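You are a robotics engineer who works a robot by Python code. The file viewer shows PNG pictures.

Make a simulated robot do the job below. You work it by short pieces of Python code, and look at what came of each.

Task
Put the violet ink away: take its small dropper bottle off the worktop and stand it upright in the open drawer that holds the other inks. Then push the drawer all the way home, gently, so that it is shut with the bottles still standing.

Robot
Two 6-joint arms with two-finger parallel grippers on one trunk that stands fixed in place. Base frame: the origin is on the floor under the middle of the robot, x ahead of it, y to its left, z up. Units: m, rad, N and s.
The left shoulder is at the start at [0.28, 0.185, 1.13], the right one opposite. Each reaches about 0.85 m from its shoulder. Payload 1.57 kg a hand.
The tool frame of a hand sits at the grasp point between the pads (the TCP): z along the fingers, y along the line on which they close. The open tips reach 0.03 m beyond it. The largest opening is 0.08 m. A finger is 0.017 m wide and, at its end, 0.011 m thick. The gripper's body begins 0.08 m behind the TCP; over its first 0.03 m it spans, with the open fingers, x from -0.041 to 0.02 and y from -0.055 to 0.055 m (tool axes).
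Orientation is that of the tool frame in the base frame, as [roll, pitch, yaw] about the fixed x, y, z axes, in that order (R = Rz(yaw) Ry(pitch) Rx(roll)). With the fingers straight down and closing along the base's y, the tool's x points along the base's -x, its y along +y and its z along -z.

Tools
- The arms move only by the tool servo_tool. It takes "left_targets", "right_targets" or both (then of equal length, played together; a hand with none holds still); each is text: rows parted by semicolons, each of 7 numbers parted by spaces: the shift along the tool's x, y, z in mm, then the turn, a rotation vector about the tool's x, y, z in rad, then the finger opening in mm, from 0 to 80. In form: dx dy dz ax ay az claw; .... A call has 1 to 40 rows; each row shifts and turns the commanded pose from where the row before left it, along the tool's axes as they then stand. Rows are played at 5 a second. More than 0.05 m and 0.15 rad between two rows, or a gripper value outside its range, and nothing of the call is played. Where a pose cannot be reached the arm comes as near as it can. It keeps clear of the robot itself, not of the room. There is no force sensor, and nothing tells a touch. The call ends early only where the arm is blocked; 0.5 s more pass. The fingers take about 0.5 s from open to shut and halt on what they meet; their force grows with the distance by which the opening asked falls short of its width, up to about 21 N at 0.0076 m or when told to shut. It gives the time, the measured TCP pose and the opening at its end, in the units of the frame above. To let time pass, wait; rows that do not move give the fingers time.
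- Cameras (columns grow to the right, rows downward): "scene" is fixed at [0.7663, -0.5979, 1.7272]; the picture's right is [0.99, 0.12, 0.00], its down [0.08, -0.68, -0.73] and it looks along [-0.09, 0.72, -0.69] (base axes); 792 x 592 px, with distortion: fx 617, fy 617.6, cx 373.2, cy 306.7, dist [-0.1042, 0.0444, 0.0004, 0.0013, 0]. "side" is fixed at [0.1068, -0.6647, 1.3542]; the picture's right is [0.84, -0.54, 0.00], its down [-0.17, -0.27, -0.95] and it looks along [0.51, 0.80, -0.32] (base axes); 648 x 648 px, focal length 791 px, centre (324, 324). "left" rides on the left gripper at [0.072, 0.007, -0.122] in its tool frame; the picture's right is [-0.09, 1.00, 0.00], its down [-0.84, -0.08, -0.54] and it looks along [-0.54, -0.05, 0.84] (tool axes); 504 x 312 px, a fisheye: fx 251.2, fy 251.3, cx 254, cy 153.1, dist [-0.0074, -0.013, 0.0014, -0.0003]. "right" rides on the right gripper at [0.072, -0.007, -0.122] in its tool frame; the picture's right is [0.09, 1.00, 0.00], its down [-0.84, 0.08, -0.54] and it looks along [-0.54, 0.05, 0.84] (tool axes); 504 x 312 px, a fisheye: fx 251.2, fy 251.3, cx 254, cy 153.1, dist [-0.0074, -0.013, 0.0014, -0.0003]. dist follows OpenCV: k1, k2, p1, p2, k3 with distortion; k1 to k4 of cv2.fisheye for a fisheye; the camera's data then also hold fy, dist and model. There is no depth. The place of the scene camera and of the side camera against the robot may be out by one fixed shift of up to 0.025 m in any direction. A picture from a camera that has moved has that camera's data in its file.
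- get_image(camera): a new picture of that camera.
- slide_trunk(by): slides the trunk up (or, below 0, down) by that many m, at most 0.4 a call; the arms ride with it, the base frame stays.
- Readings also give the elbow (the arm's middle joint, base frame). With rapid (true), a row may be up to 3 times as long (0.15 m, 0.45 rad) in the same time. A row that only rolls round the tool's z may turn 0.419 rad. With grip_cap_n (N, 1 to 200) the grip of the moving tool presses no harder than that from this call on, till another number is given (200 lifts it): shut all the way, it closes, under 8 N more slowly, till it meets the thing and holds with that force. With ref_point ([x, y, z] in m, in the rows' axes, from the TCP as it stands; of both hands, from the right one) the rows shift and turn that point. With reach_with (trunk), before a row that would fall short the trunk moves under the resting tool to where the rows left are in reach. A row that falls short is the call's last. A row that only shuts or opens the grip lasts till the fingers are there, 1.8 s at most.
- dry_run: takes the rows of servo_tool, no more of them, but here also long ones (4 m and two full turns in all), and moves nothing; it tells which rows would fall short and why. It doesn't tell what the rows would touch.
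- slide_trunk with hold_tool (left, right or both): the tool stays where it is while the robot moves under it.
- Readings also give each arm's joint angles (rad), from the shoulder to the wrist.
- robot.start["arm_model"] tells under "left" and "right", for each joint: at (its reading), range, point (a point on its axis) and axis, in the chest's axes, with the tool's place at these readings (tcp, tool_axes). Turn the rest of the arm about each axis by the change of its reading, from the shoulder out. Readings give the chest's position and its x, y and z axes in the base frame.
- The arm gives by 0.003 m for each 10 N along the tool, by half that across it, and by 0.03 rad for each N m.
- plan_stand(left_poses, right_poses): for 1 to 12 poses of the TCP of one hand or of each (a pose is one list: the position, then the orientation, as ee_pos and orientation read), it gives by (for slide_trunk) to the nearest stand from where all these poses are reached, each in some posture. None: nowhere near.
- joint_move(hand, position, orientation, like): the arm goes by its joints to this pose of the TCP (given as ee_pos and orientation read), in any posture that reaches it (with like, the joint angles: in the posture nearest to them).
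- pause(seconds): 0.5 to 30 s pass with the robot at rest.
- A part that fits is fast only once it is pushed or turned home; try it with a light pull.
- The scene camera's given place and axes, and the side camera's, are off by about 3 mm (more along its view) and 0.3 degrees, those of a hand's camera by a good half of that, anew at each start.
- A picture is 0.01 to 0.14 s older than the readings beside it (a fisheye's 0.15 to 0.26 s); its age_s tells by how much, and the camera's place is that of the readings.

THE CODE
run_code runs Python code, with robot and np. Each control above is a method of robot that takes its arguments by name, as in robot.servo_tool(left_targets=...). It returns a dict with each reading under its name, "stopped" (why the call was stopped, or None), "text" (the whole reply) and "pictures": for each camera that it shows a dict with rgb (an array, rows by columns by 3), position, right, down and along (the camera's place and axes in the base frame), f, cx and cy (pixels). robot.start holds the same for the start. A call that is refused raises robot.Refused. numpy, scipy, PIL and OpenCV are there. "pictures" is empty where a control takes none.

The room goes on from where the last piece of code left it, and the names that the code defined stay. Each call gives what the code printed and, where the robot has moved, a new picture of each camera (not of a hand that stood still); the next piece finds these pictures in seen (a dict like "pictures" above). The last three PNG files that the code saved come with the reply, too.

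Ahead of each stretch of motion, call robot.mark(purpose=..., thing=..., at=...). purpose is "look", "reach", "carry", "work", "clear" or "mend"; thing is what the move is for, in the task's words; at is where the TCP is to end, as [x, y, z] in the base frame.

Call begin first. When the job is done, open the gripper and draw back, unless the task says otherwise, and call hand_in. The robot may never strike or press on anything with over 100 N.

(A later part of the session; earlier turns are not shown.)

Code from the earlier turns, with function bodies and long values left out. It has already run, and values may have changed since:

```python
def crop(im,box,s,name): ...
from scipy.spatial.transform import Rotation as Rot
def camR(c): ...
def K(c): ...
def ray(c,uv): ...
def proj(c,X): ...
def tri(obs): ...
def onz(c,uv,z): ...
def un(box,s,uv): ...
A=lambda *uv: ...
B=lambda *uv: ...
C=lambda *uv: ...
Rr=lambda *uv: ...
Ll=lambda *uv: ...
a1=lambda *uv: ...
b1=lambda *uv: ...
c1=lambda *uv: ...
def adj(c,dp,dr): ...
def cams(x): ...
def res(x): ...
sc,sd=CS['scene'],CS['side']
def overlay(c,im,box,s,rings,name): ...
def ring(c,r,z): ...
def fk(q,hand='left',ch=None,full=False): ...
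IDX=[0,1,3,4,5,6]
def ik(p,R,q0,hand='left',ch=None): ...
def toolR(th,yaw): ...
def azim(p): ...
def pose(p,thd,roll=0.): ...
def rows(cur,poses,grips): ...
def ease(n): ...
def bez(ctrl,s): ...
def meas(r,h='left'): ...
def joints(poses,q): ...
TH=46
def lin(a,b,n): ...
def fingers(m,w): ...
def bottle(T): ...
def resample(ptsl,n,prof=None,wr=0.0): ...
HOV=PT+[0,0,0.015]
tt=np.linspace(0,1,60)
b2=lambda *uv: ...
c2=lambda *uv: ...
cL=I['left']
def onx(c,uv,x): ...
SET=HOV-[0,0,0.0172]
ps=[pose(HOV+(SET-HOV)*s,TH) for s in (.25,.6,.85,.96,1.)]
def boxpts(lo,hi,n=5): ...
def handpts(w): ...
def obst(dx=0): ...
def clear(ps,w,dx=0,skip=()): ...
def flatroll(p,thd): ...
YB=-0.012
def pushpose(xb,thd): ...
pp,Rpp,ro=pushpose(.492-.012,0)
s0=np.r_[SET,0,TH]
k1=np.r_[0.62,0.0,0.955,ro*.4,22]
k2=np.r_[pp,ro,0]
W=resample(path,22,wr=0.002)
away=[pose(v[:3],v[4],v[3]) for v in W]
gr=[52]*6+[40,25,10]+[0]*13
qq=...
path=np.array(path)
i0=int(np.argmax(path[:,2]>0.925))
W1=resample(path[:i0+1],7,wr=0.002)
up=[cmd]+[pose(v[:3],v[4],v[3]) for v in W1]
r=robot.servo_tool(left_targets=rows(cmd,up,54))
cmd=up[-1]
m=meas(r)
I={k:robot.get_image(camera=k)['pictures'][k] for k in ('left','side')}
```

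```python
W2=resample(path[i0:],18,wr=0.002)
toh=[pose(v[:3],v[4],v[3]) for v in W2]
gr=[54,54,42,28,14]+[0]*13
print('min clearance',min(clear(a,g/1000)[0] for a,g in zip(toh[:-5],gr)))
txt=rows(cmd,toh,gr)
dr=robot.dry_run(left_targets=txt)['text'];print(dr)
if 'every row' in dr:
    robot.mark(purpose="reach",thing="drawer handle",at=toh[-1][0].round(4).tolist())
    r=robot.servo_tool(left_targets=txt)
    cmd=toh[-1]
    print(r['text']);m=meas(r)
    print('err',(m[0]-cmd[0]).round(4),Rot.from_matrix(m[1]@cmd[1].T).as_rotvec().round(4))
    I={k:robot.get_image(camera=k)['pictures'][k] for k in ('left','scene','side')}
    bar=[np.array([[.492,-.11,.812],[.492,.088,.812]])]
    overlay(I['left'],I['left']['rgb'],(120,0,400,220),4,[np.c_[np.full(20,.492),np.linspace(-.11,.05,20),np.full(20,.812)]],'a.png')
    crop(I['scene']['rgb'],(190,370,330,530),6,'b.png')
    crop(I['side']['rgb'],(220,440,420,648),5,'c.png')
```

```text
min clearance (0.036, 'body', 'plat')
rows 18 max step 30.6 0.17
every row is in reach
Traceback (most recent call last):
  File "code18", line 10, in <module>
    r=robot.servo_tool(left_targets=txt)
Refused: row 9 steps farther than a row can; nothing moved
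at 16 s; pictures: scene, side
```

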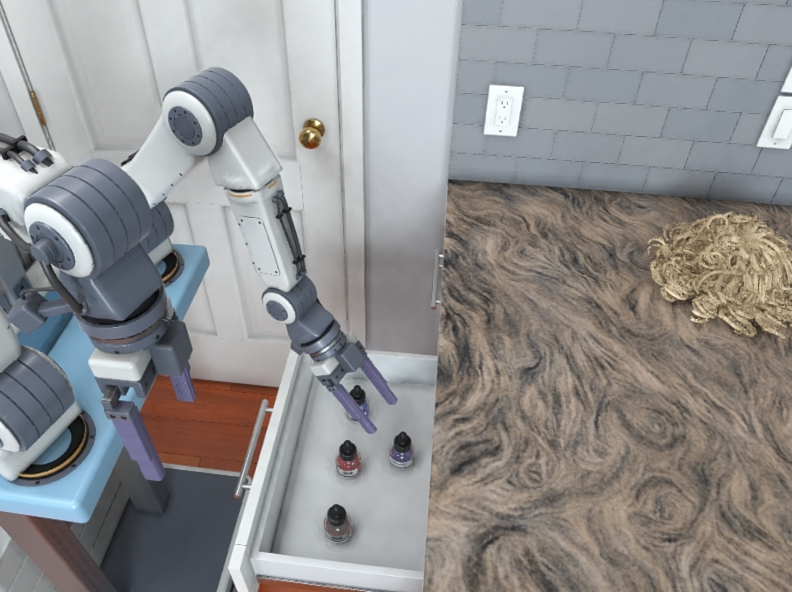

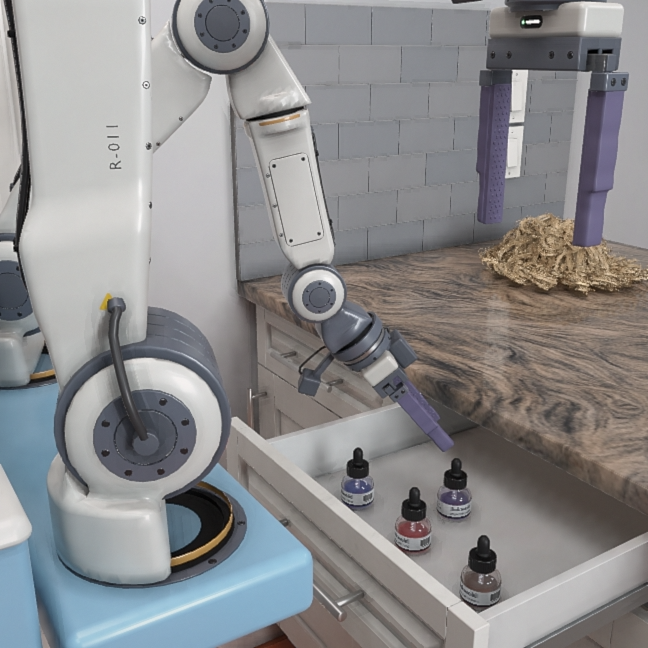

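```python
W2=resample(path[i0:],21,wr=0.003)
toh=[pose(v[:3],v[4],v[3]) for v in W2]
gr=[54,54,42,28,14]+[0]*16
txt=rows(cmd,toh,gr)
dr=robot.dry_run(left_targets=txt)['text'];print(dr)
if 'every row' in dr:
    robot.mark(purpose="reach",thing="drawer handle",at=toh[-1][0].round(4).tolist())
    r=robot.servo_tool(left_targets=txt)
    cmd=toh[-1]
    print(r['text']);m=meas(r)
    print('err',(m[0]-cmd[0]).round(4),Rot.from_matrix(m[1]@cmd[1].T).as_rotvec().round(4))
    I={k:robot.get_image(camera=k)['pictures'][k] for k in ('left','scene','side')}
    overlay(I['left'],I['left']['rgb'],(120,0,400,220),4,[np.c_[np.full(20,.492),np.linspace(-.11,.05,20),np.full(20,.812)]],'a.png')
    crop(I['scene']['rgb'],(190,370,330,530),6,'b.png')
    crop(I['side']['rgb'],(220,440,420,648),5,'c.png')
```

```text
rows 21 max step 26.1 0.145
every row is in reach
time: 20.5
left_ee_pos: [0.4622, -0.0109, 0.8254]
left_orientation: [-3.14, -0.001, 1.568]
left_grip_width: 0.0
left_joint angles: [-0.82, 0.756, 0.0, 2.45, 0.003, -0.063, -0.754]
left_elbow: [0.4488, -0.0008, 1.3417]
right_ee_pos: [0.5436, -0.275, 1.2602]
right_orientation: [3.142, 0.0, 3.141]
right_grip_width: 0.0799
right_joint angles: [0.328, -0.15, 0.0, 1.758, 0.0, 1.534, -0.328]
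right_elbow: [0.2683, -0.1823, 1.4564]
left joints allow a turn about the tool's z of: [2.443, -3.84]
trunk travel left (down, up): [-0.725, 0.265]
chest position: [0.2794, 0.0006, 1.1292]
chest axes: [[1.0, 0.0, -0.0001], [0.0, 1.0, 0.0], [0.0001, 0.0, 1.0]]
err [-0.0008  0.0011 -0.0016] [ 0.001   0.0016 -0.0028]
at 21 s; pictures: scene, left, side, a.png, b.png, c.png
```

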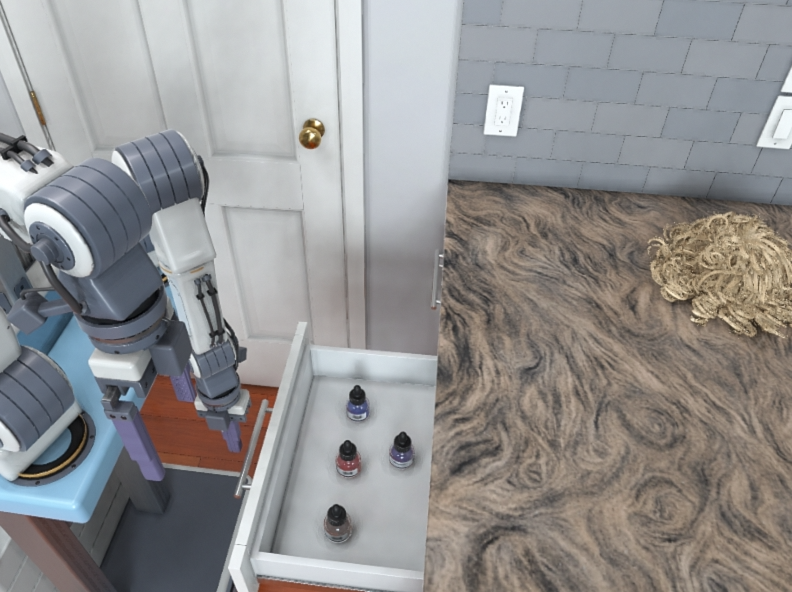

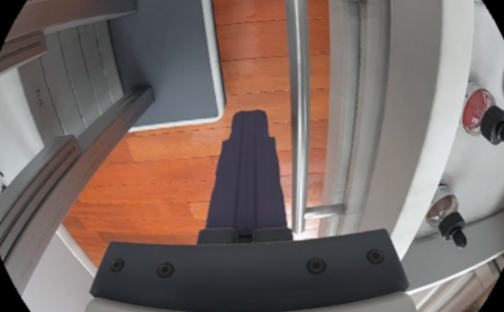

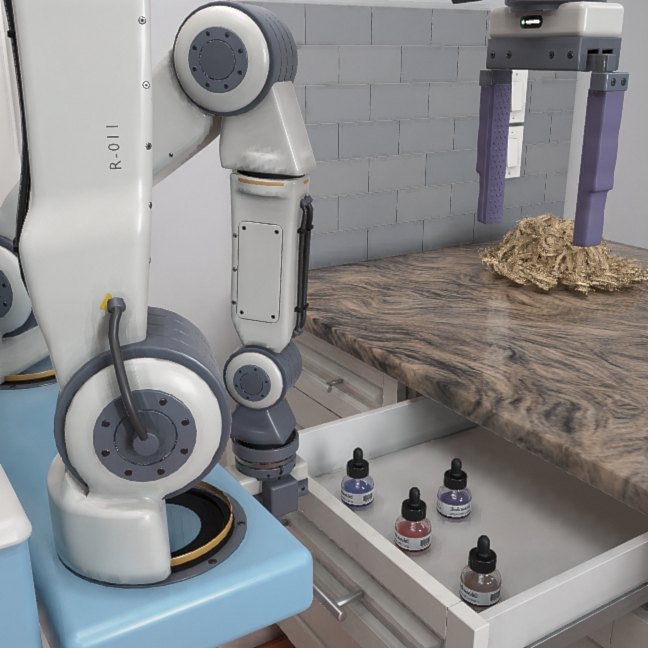

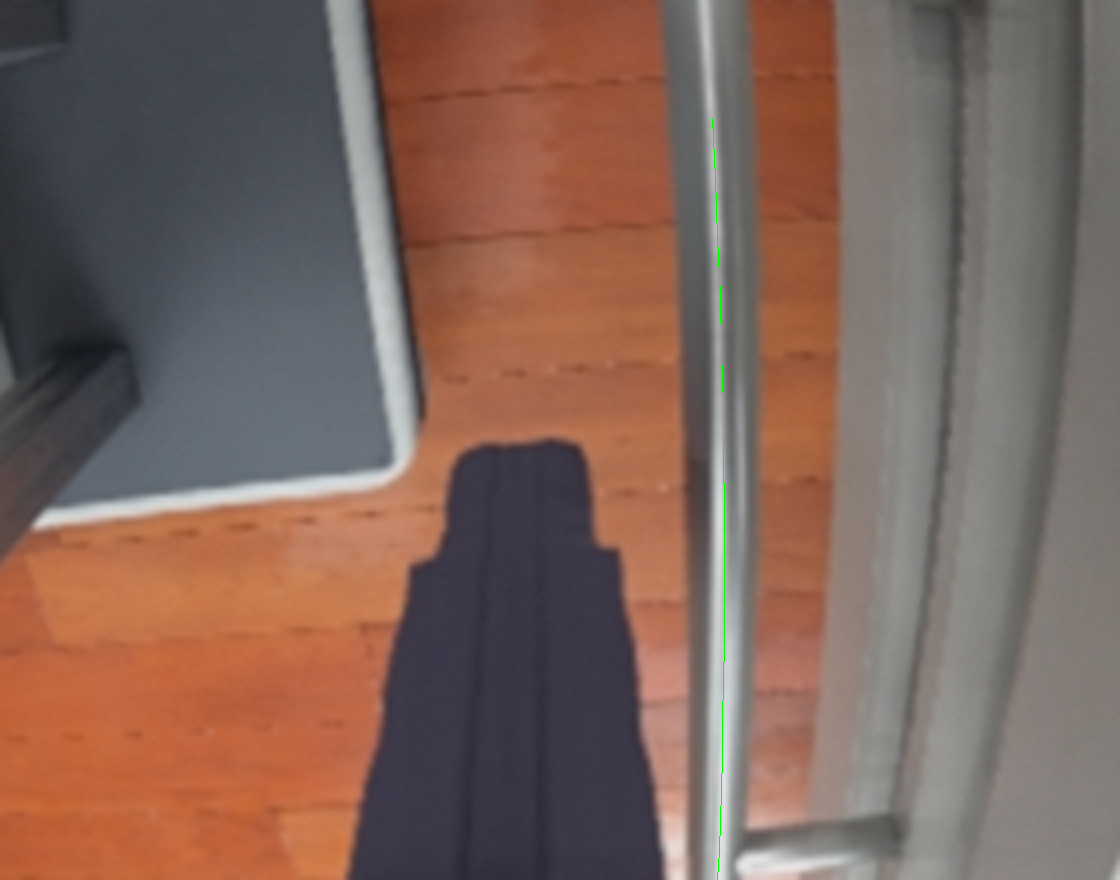

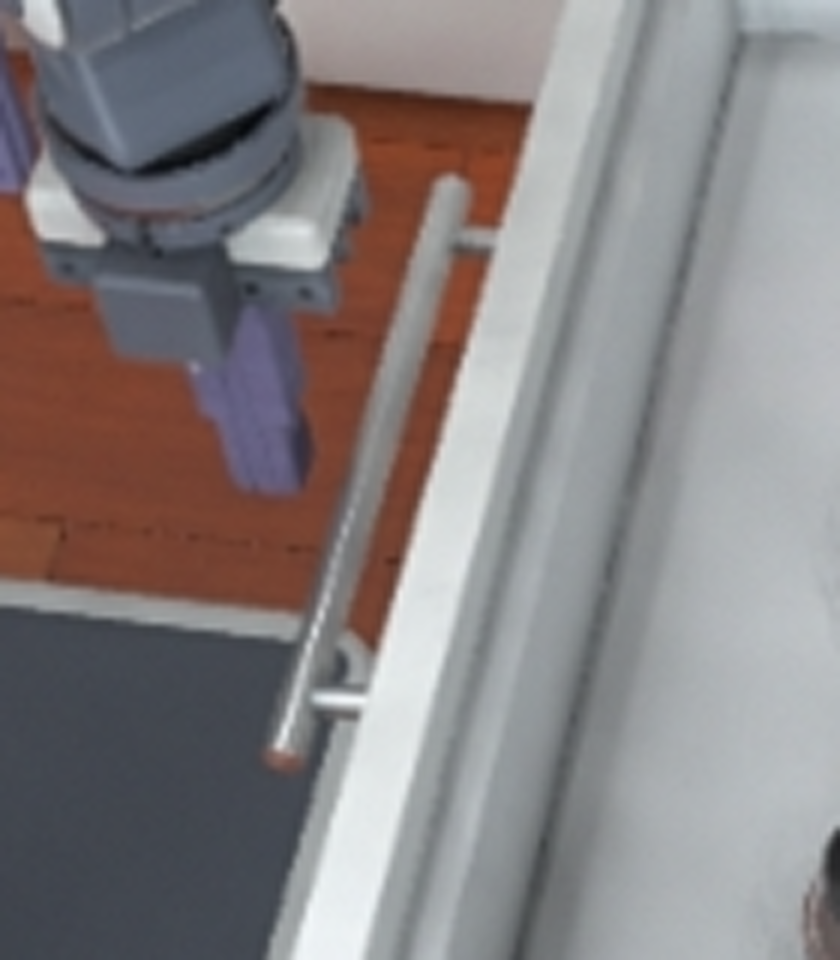

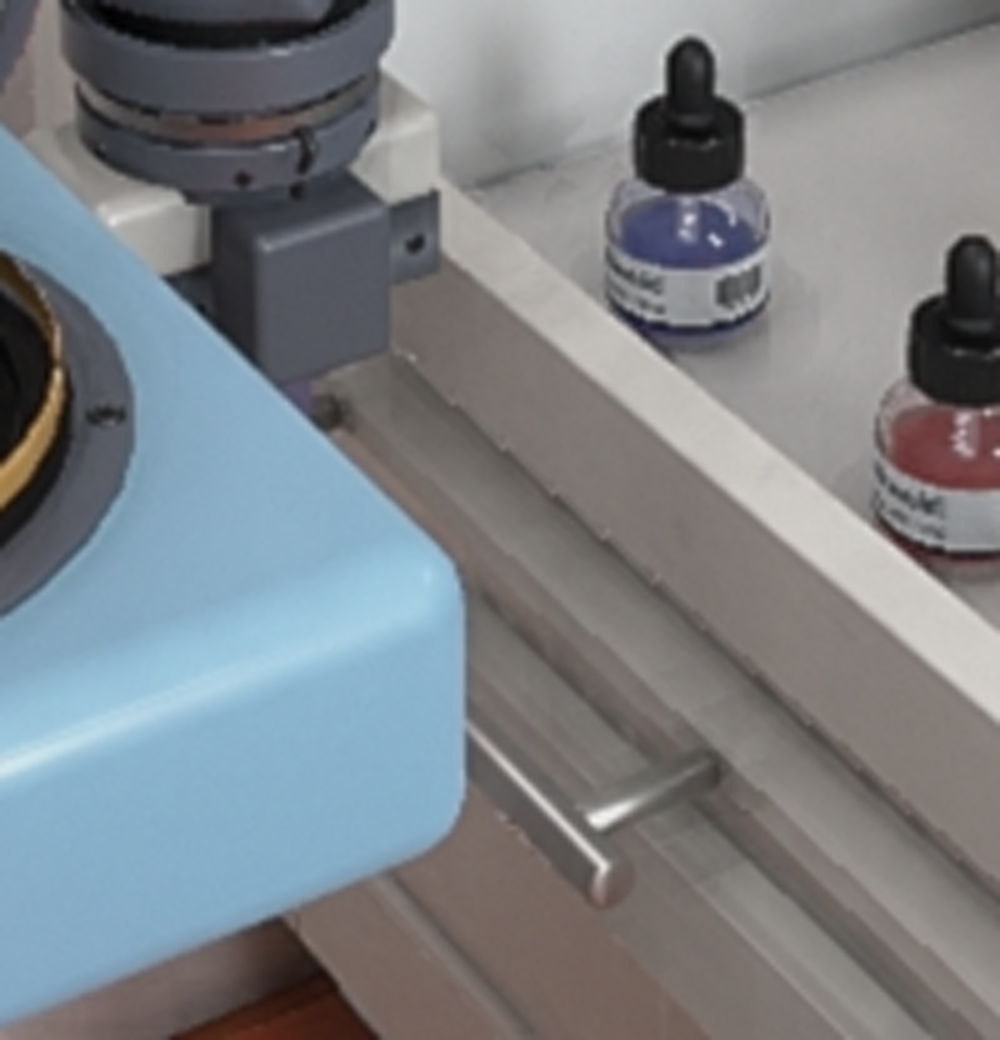

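```python
XE=0.779;TE=32
def thx(x): return TE*np.clip((x-0.480)/(0.76-0.480),0,1)
xs=0.480+(XE-0.480)*ease(32)
push=[pushpose(x,thx(x))[:2] for x in xs]
qq=np.array(r['left_joint angles'])
for a,x in list(zip(push,xs))[3::4]:
    qq,e=ik(*a,qq);print(a[0].round(3),qq[IDX].round(2),round(e,4),clear(a,0,max(0,x-.492),skip=('bar',)))
fin=pushpose(.796,TE)[:2];print('at home',clear(fin,0,.30,skip=('bar',)))
txt=rows(cmd,push,0)
dr=robot.dry_run(left_targets=txt)['text'];print(dr)
ok='every row' in dr and min(clear(a,0,max(0,x-.492),skip=('bar',))[0][0] for a,x in zip(push,xs))>0.015
if ok:
    robot.mark(purpose="work",thing="drawer",at=pushpose(.79,TE)[0].round(4).tolist())
    r=robot.servo_tool(left_targets=txt)
    cmd=push[-1]
    print(r['text']);m=meas(r)
    print('err',(m[0]-cmd[0]).round(4),Rot.from_matrix(m[1]@cmd[1].T).as_rotvec().round(4))
    I={k:robot.get_image(camera=k)['pictures'][k] for k in ('left','scene','side')}
    crop(I['left']['rgb'],(104,0,504,260),3,'a.png')
    crop(I['scene']['rgb'],(370,230,480,560),4,'b.png')
    crop(I['side']['rgb'],(300,340,648,648),4,'c.png')
```

```text
[ 0.474 -0.012  0.827] [-0.79  0.75  2.44 -0.   -0.07 -0.78] 0.0 [(0.03, 'body', 'front'), (0.041, 'f', 'front')]
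[ 0.506 -0.011  0.826] [-0.72  0.76  2.41 -0.   -0.11 -0.86] 0.0 [(0.032, 'body', 'front'), (0.041, 'f', 'front')]
[ 0.553 -0.01   0.824] [-0.62  0.79  2.35 -0.   -0.18 -0.96] 0.0 [(0.037, 'body', 'front'), (0.042, 'f', 'front')]
[ 0.609 -0.01   0.822] [-0.53  0.83  2.26 -0.   -0.24 -1.06] 0.0 [(0.042, 'f', 'front'), (0.044, 'body', 'front')]
[ 0.666 -0.009  0.82 ] [-0.47  0.88  2.15 -0.   -0.3  -1.14] 0.0 [(0.04, 'f', 'front'), (0.052, 'body', 'front')]
[ 0.713 -0.009  0.817] [-0.42  0.93  2.05 -0.   -0.35 -1.2 ] 0.0 [(0.038, 'f', 'front'), (0.059, 'body', 'front')]
[ 0.746 -0.009  0.816] [-0.4   0.97  1.96 -0.   -0.35 -1.23] 0.0 [(0.037, 'f', 'front'), (0.054, 'body', 'top')]
[ 0.757 -0.009  0.816] [-0.39  0.98  1.92 -0.   -0.32 -1.24] 0.0 [(0.037, 'f', 'front'), (0.043, 'body', 'top')]
at home [(0.026, 'body', 'top'), (0.033, 'f', 'front')]
rows 32 max step 14.4 0.03
every row is in reach
time: 27.1
left_ee_pos: [0.7574, -0.008, 0.8162]
left_orientation: [2.608, 0.176, 1.469]
left_grip_width: 0.0
left_joint angles: [-0.382, 0.988, 0.0, 1.923, -0.016, -0.33, -1.227]
left_elbow: [0.5513, 0.0748, 1.2819]
right_ee_pos: [0.5437, -0.2751, 1.2602]
right_orientation: [3.142, 0.0, 3.141]
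right_grip_width: 0.0799
right_joint angles: [0.328, -0.15, 0.0, 1.758, 0.0, 1.534, -0.328]
right_elbow: [0.2683, -0.1823, 1.4564]
left joints allow a turn about the tool's z of: [1.745, -4.189]
trunk travel left (down, up): [-0.725, 0.265]
chest position: [0.2795, 0.0005, 1.1291]
chest axes: [[1.0, 0.0, -0.0001], [0.0, 1.0, 0.0], [0.0001, 0.0, 1.0]]
err [ 0.0005  0.001  -0.    ] [-0.002   0.0001  0.0001]
at 27 s; pictures: scene, left, side, a.png, b.png, c.png
```

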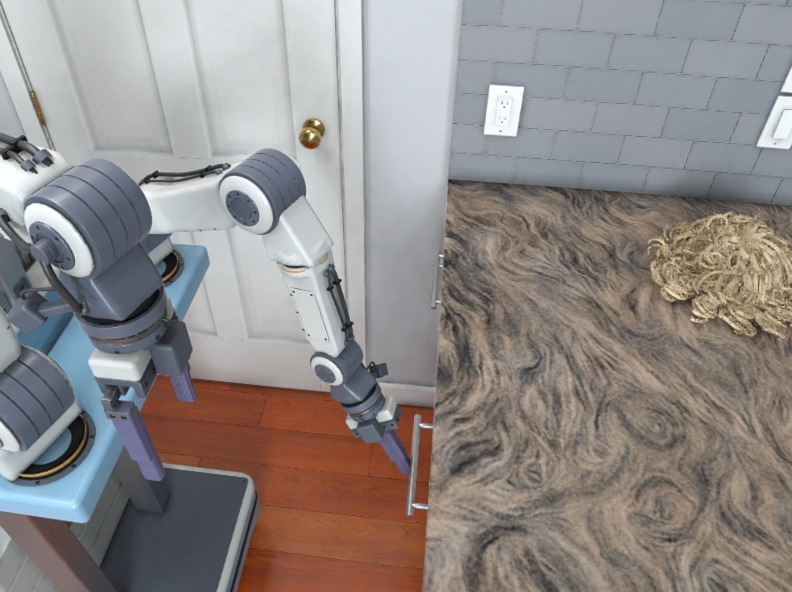

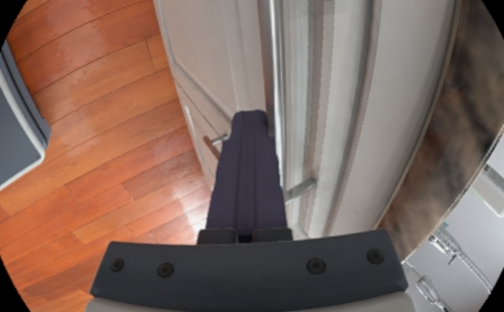

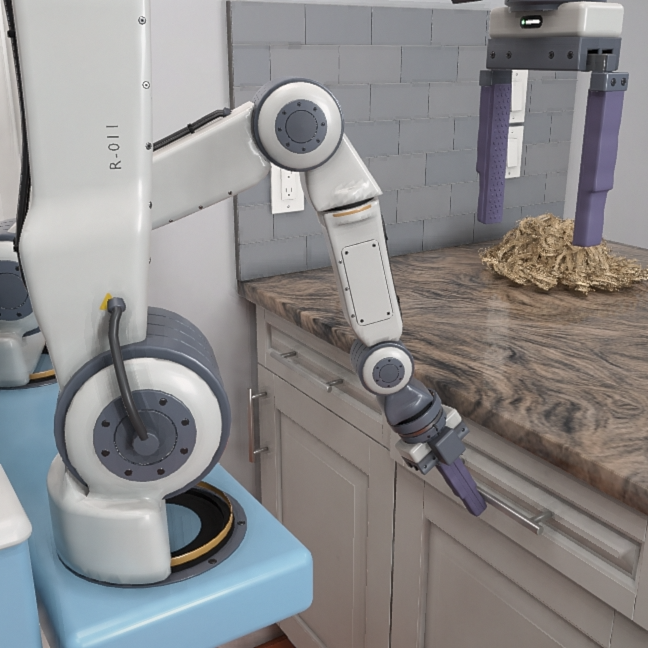

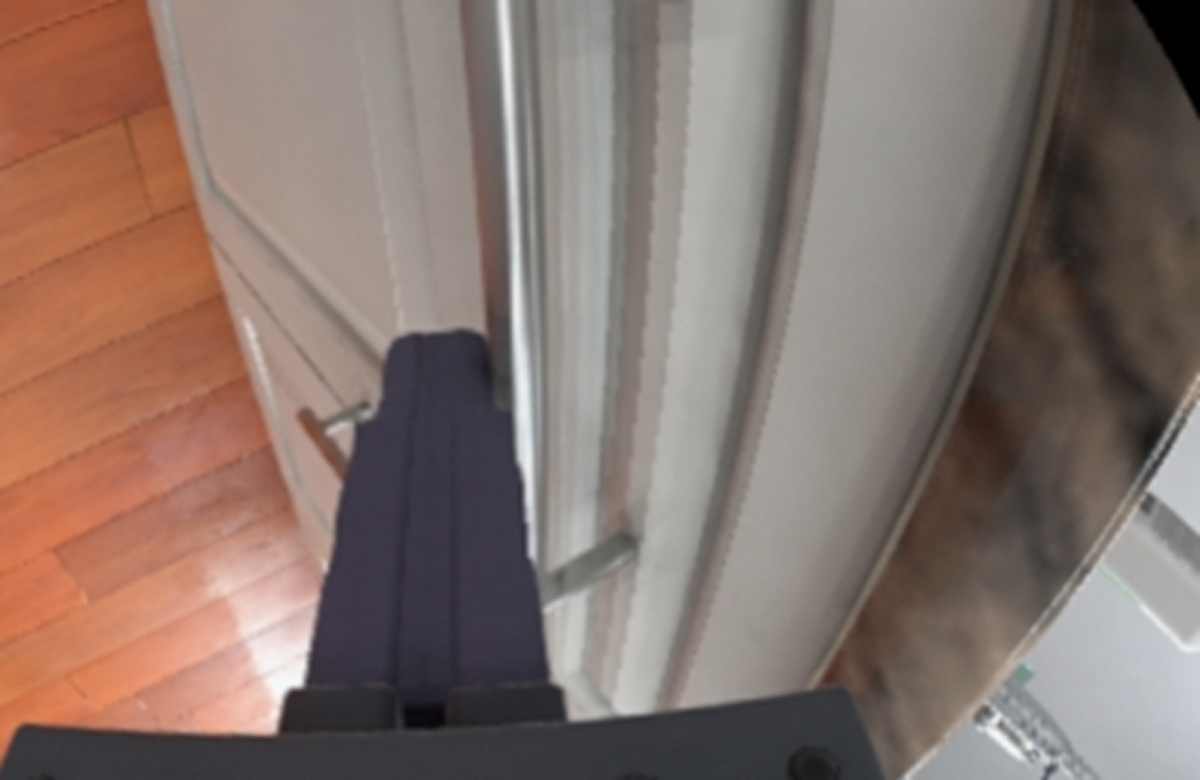

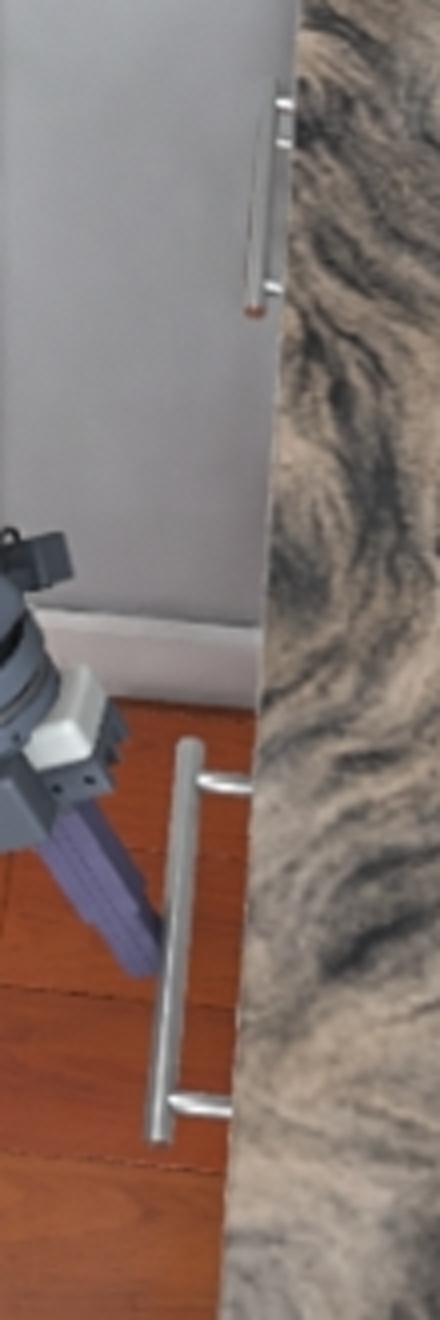

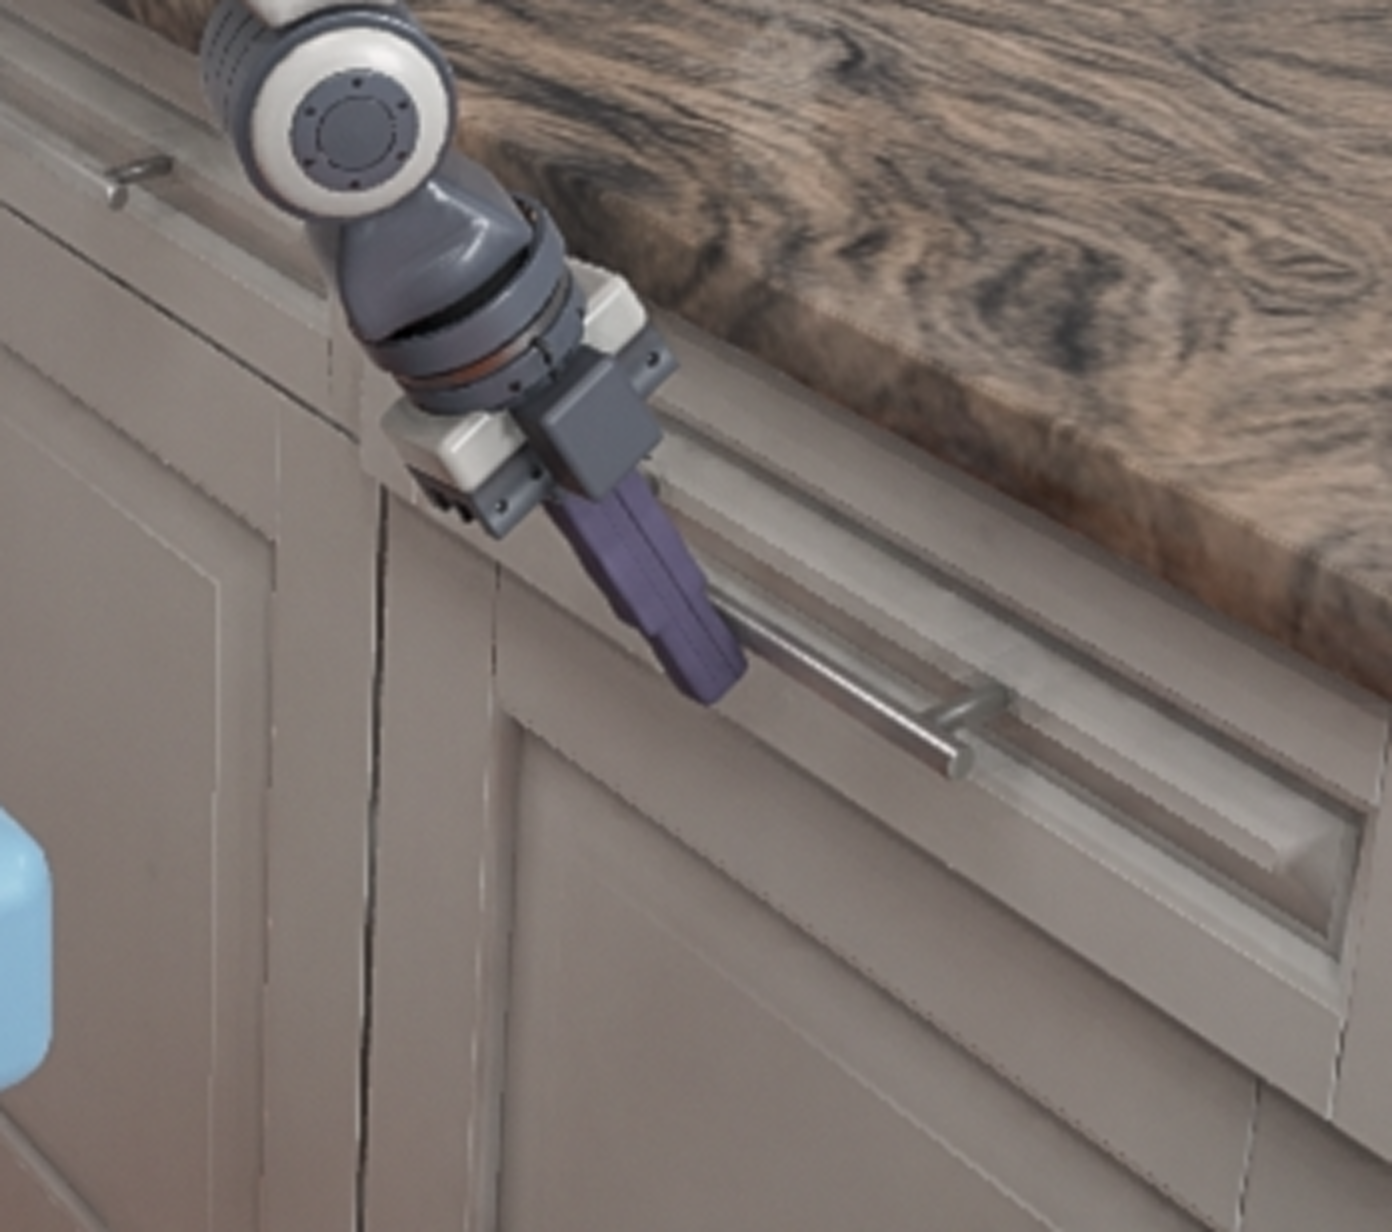

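```python
b3=lambda *uv: un((370,230),4,uv); c3=lambda *uv: un((300,340),4,uv)
print('own end',tri([(sc,b3(158,1139)),(sd,c3(960,764))]))
print('nb end',tri([(sc,b3(254,312)),(sd,c3(118,197))]))
for uv in [(158,1139),(175,940),(190,748),(254,312),(261,200)]: print(uv,onz(sc,b3(*uv),.811))
crop(I['side']['rgb'],(370,410,430,490),12,'a.png')
```

```text
own end (array([ 0.7766, -0.1082,  0.8083]), [0.0008, 0.0008])
nb end (array([0.7902, 0.377 , 0.8098]), [0.0003, 0.0003])
(158, 1139) [ 0.7764 -0.1088  0.811 ]
(175, 940) [ 0.7763 -0.0159  0.811 ]
(190, 748) [0.7757 0.0852 0.811 ]
(254, 312) [0.7904 0.3753 0.811 ]
(261, 200) [0.7899 0.4673 0.811 ]
at 27 s; pictures: a.png
```

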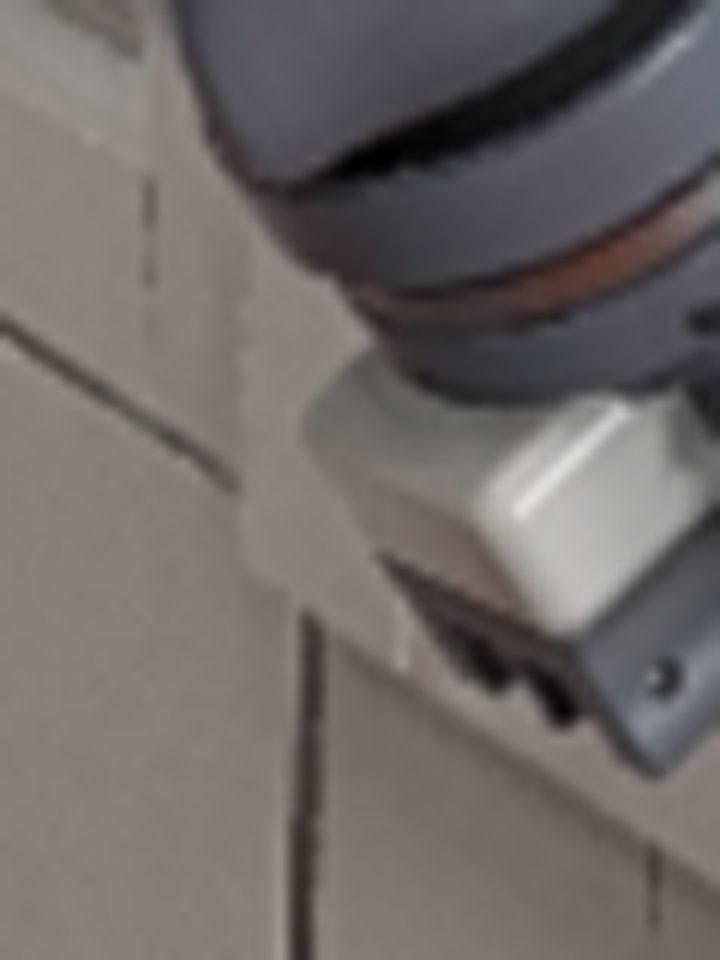

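```python
xs=XE+0.016*np.array([.08,.24,.42,.6,.75,.87,.95,1.])
ps=[pushpose(x,TE)[:2] for x in xs]
robot.mark(purpose="work",thing="drawer",at=ps[-1][0].round(4).tolist())
r=robot.servo_tool(left_targets=rows(cmd,ps,0))
cmd=ps[-1]
print(r['text']);m=meas(r)
print('err',(m[0]-cmd[0]).round(4),Rot.from_matrix(m[1]@cmd[1].T).as_rotvec().round(4))
I={k:robot.get_image(camera=k)['pictures'][k] for k in ('left','scene','side')}
crop(I['scene']['rgb'],(370,230,480,560),4,'b.png')
crop(I['side']['rgb'],(300,340,648,648),4,'c.png')
```

```text
rows 8 max step 2.9 0.001
time: 28.9
left_ee_pos: [0.7728, -0.0079, 0.8144]
left_orientation: [2.611, 0.166, 1.466]
left_grip_width: 0.0
left_joint angles: [-0.372, 1.002, 0.0, 1.864, -0.019, -0.279, -1.237]
left_elbow: [0.5578, 0.0755, 1.2776]
right_ee_pos: [0.5436, -0.275, 1.2602]
right_orientation: [3.142, 0.0, 3.141]
right_grip_width: 0.0799
right_joint angles: [0.328, -0.15, 0.0, 1.758, 0.0, 1.534, -0.328]
right_elbow: [0.2683, -0.1823, 1.4564]
left joints allow a turn about the tool's z of: [1.745, -4.189]
trunk travel left (down, up): [-0.725, 0.265]
chest position: [0.2793, 0.0005, 1.1292]
chest axes: [[1.0, 0.0, 0.0], [0.0, 1.0, 0.0], [0.0, 0.0, 1.0]]
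err [-0.0001  0.0012 -0.0018] [ 0.0033  0.004  -0.0062]
at 29 s; pictures: scene, left, side, b.png, c.png
```

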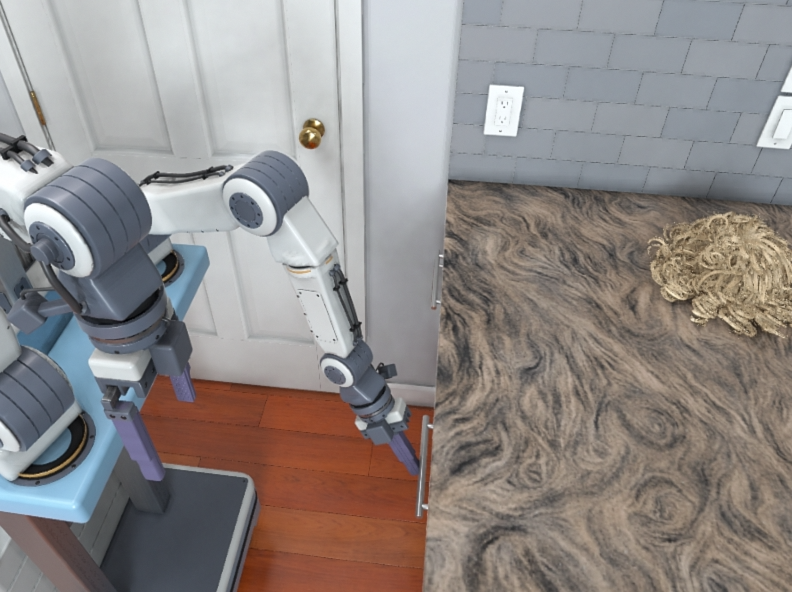

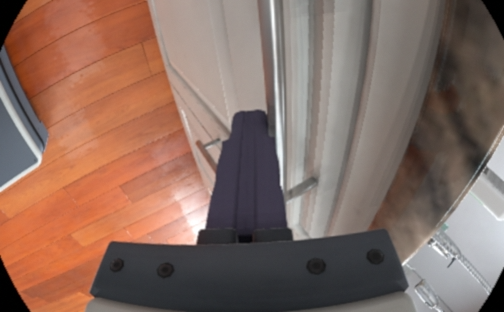

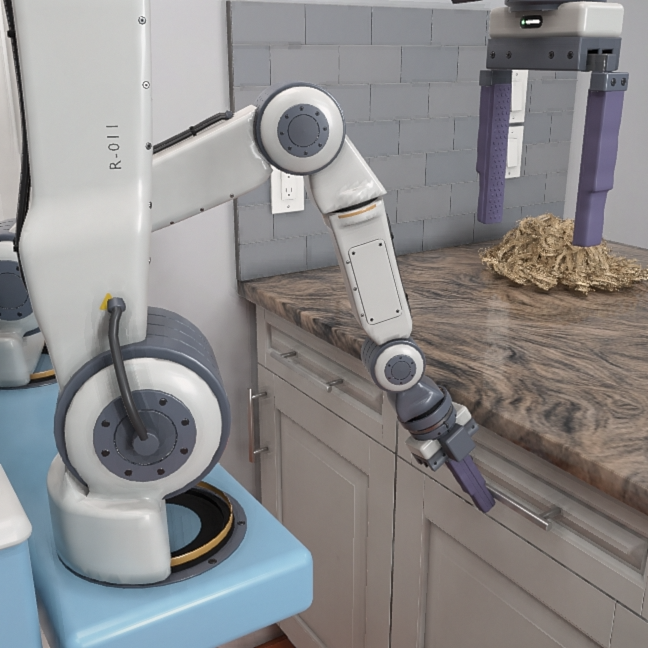

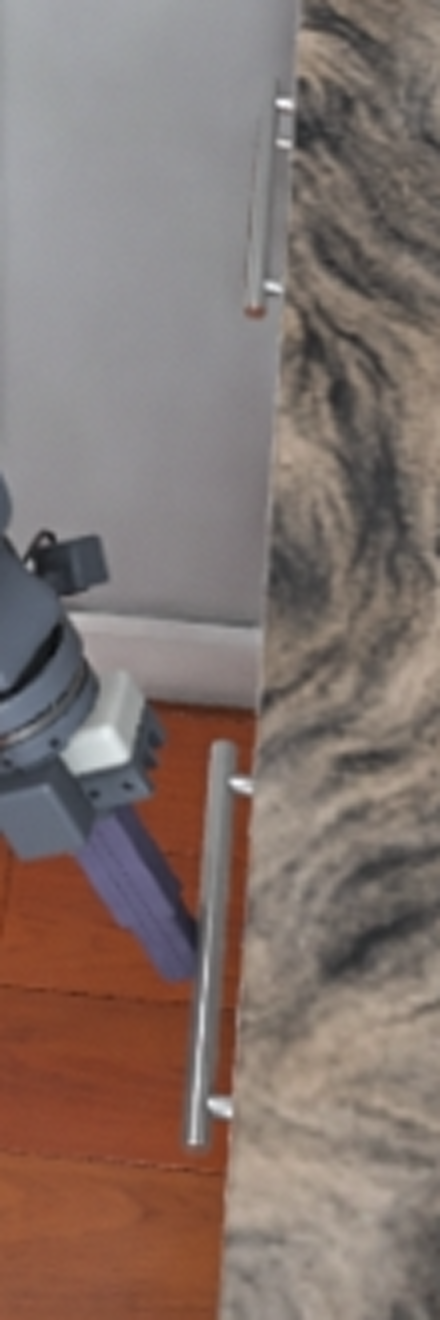

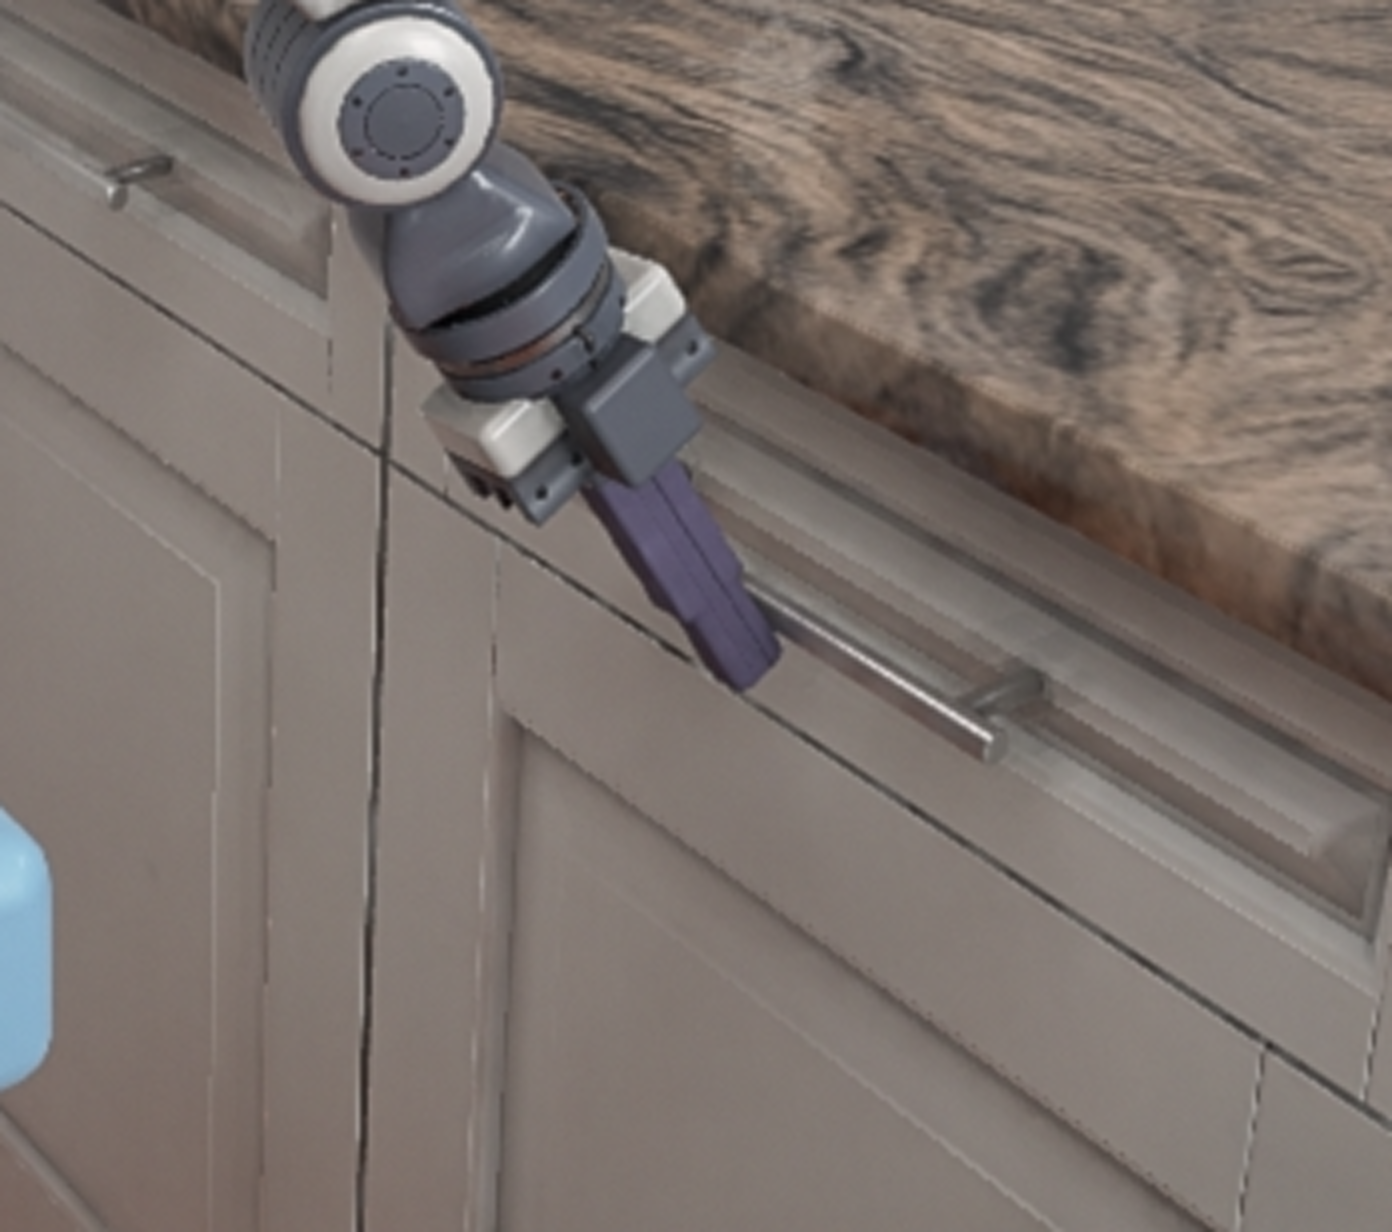

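```python
E=tri([(sc,b3(196,1143)),(sd,c3(995,747))]);print('own end',E,'neighbour 0.7902')
if E[0][0]>0.789:
    p0=cmd[0];r0=flatroll(p0,TE);END=np.array([0.645,0.01,0.90])
    ps=[pose(bez([p0,p0+[-.06,0,.005],END],s),TE,r0) for s in ease(10)]
    gr=[0,0,0,10,28,48,66,80,80,80]
    print([clear(a,g/1000,.298)[0] for a,g in zip(ps,gr)])
    txt=rows(cmd,ps,gr)
    dr=robot.dry_run(left_targets=txt)['text'];print(dr)
    if 'every row' in dr:
        robot.mark(purpose="clear",thing="drawer",at=END.tolist())
        r=robot.servo_tool(left_targets=txt);cmd=ps[-1]
        print(r['text'])
        I={k:robot.get_image(camera=k)['pictures'][k] for k in ('scene','side')}
        crop(I['scene']['rgb'],(370,230,480,560),4,'b.png')
        crop(I['side']['rgb'],(300,340,648,648),4,'c.png')
```

```text
own end (array([ 0.7918, -0.1082,  0.8087]), [0.0006, 0.0006]) neighbour 0.7902
[(0.0, 'f', 'bar'), (0.003, 'f', 'bar'), (0.013, 'f', 'bar'), (0.024, 'f', 'bar'), (0.037, 'f', 'bar'), (0.054, 'f', 'bar'), (0.075, 'f', 'bar'), (0.086, 'f', 'top'), (0.096, 'f', 'top'), (0.099, 'f', 'top')]
rows 10 max step 25.0 0.011
every row is in reach
time: 31.4
left_ee_pos: [0.6441, 0.0116, 0.8977]
left_orientation: [2.603, 0.167, 1.404]
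left_grip_width: 0.0796
left_joint angles: [-0.449, 0.625, 0.0, 2.424, 0.007, -0.468, -1.251]
left_elbow: [0.4764, 0.0884, 1.3754]
right_ee_pos: [0.5436, -0.275, 1.2602]
right_orientation: [3.142, 0.0, 3.141]
right_grip_width: 0.0799
right_joint angles: [0.328, -0.15, 0.0, 1.758, 0.0, 1.534, -0.328]
right_elbow: [0.2683, -0.1823, 1.4564]
left joints allow a turn about the tool's z of: [1.745, -4.189]
trunk travel left (down, up): [-0.725, 0.265]
chest position: [0.2794, 0.0006, 1.1292]
chest axes: [[1.0, 0.0, -0.0001], [0.0, 1.0, 0.0], [0.0001, 0.0, 1.0]]
at 31 s; pictures: scene, left, side, b.png, c.png
```

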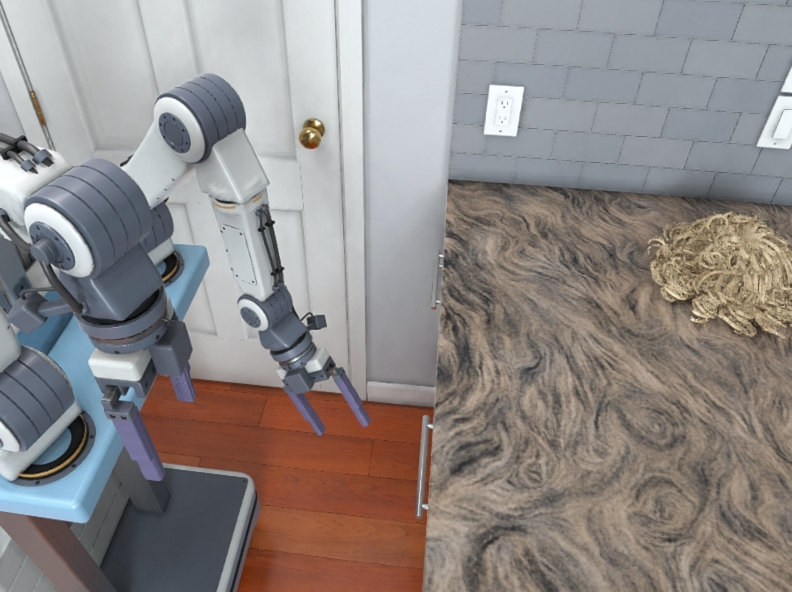

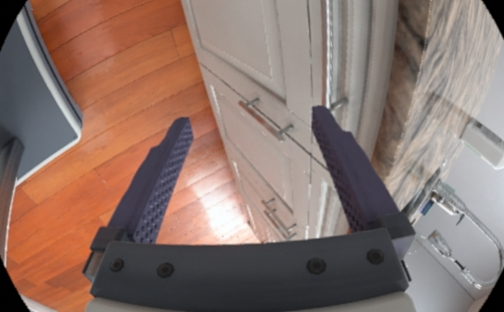

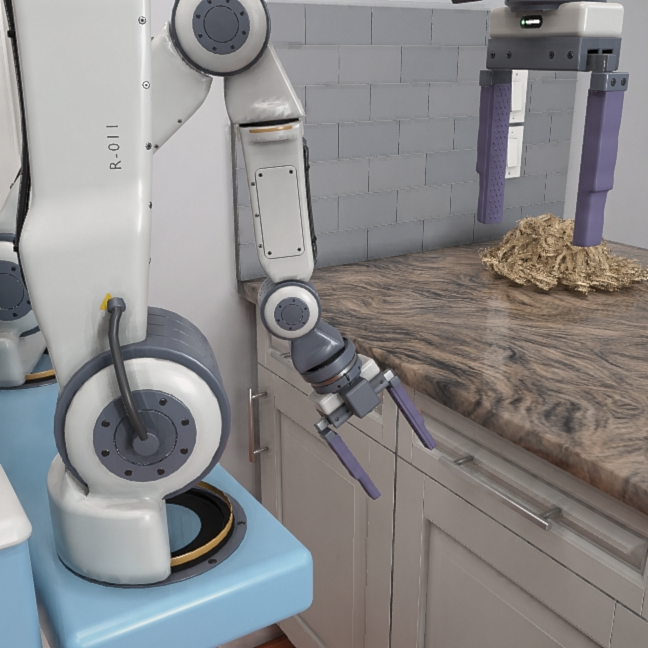

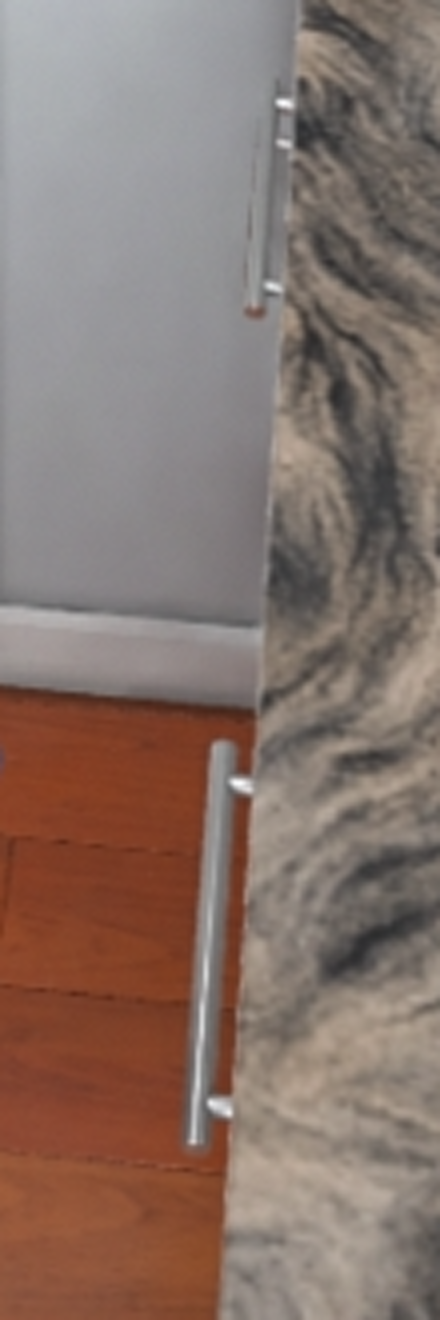

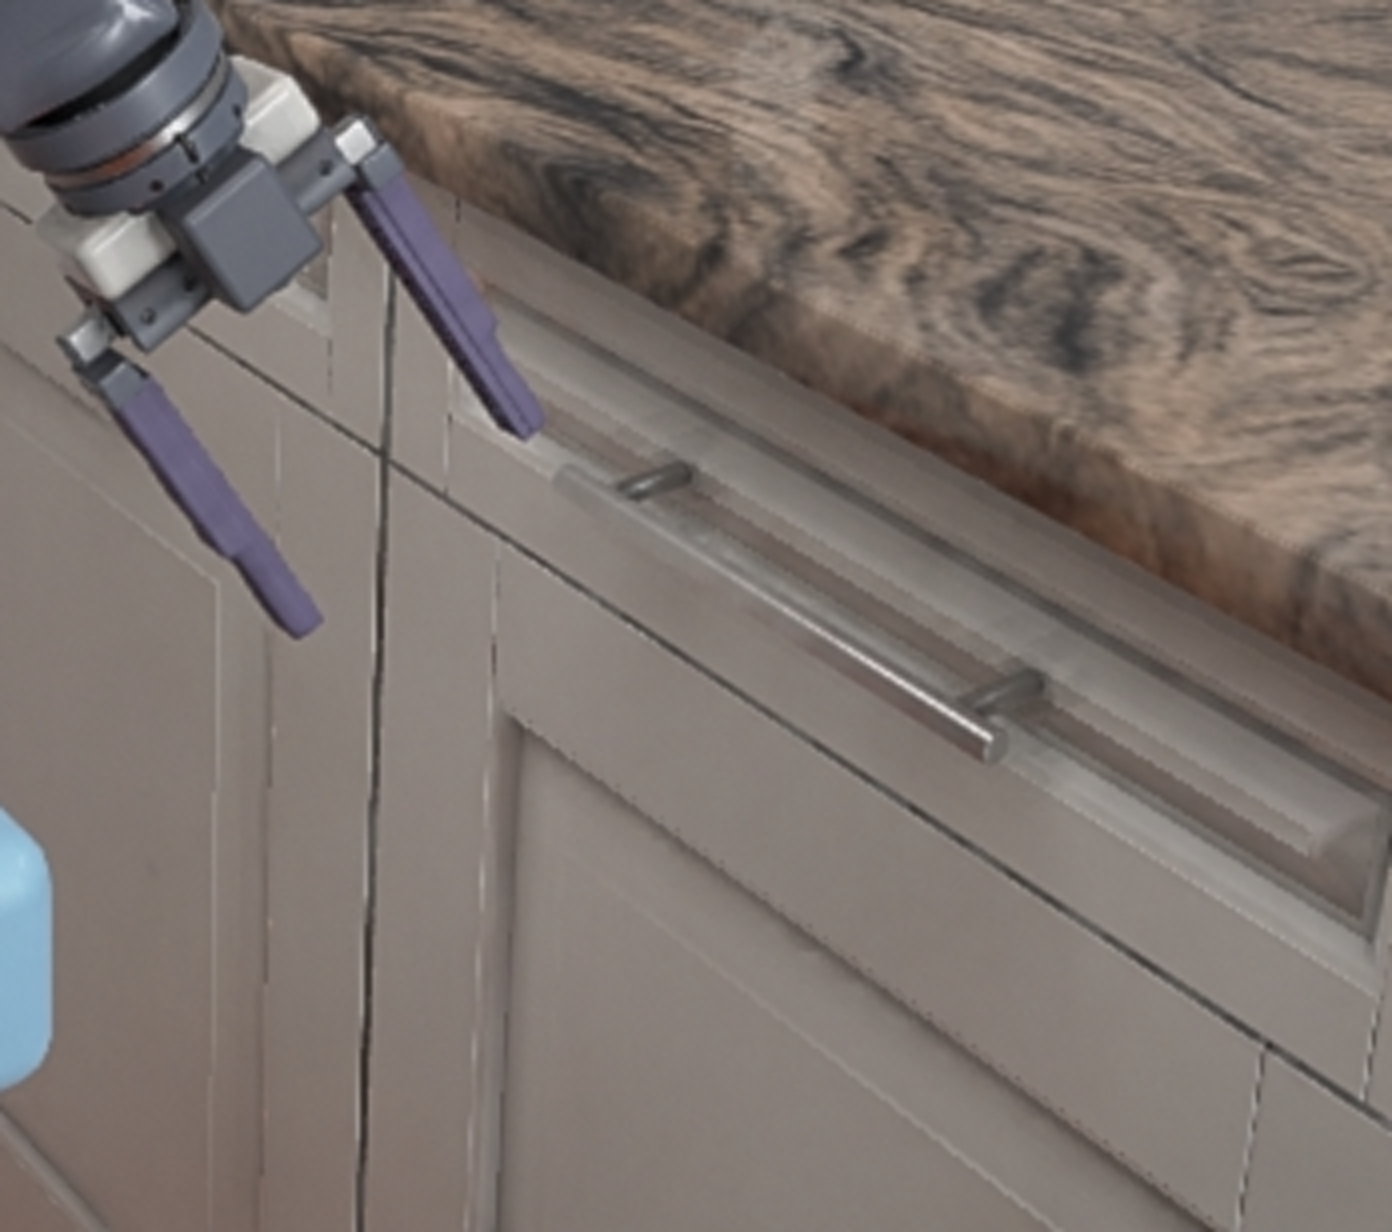

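Request:
hand_in()

```text
Handed in.
```

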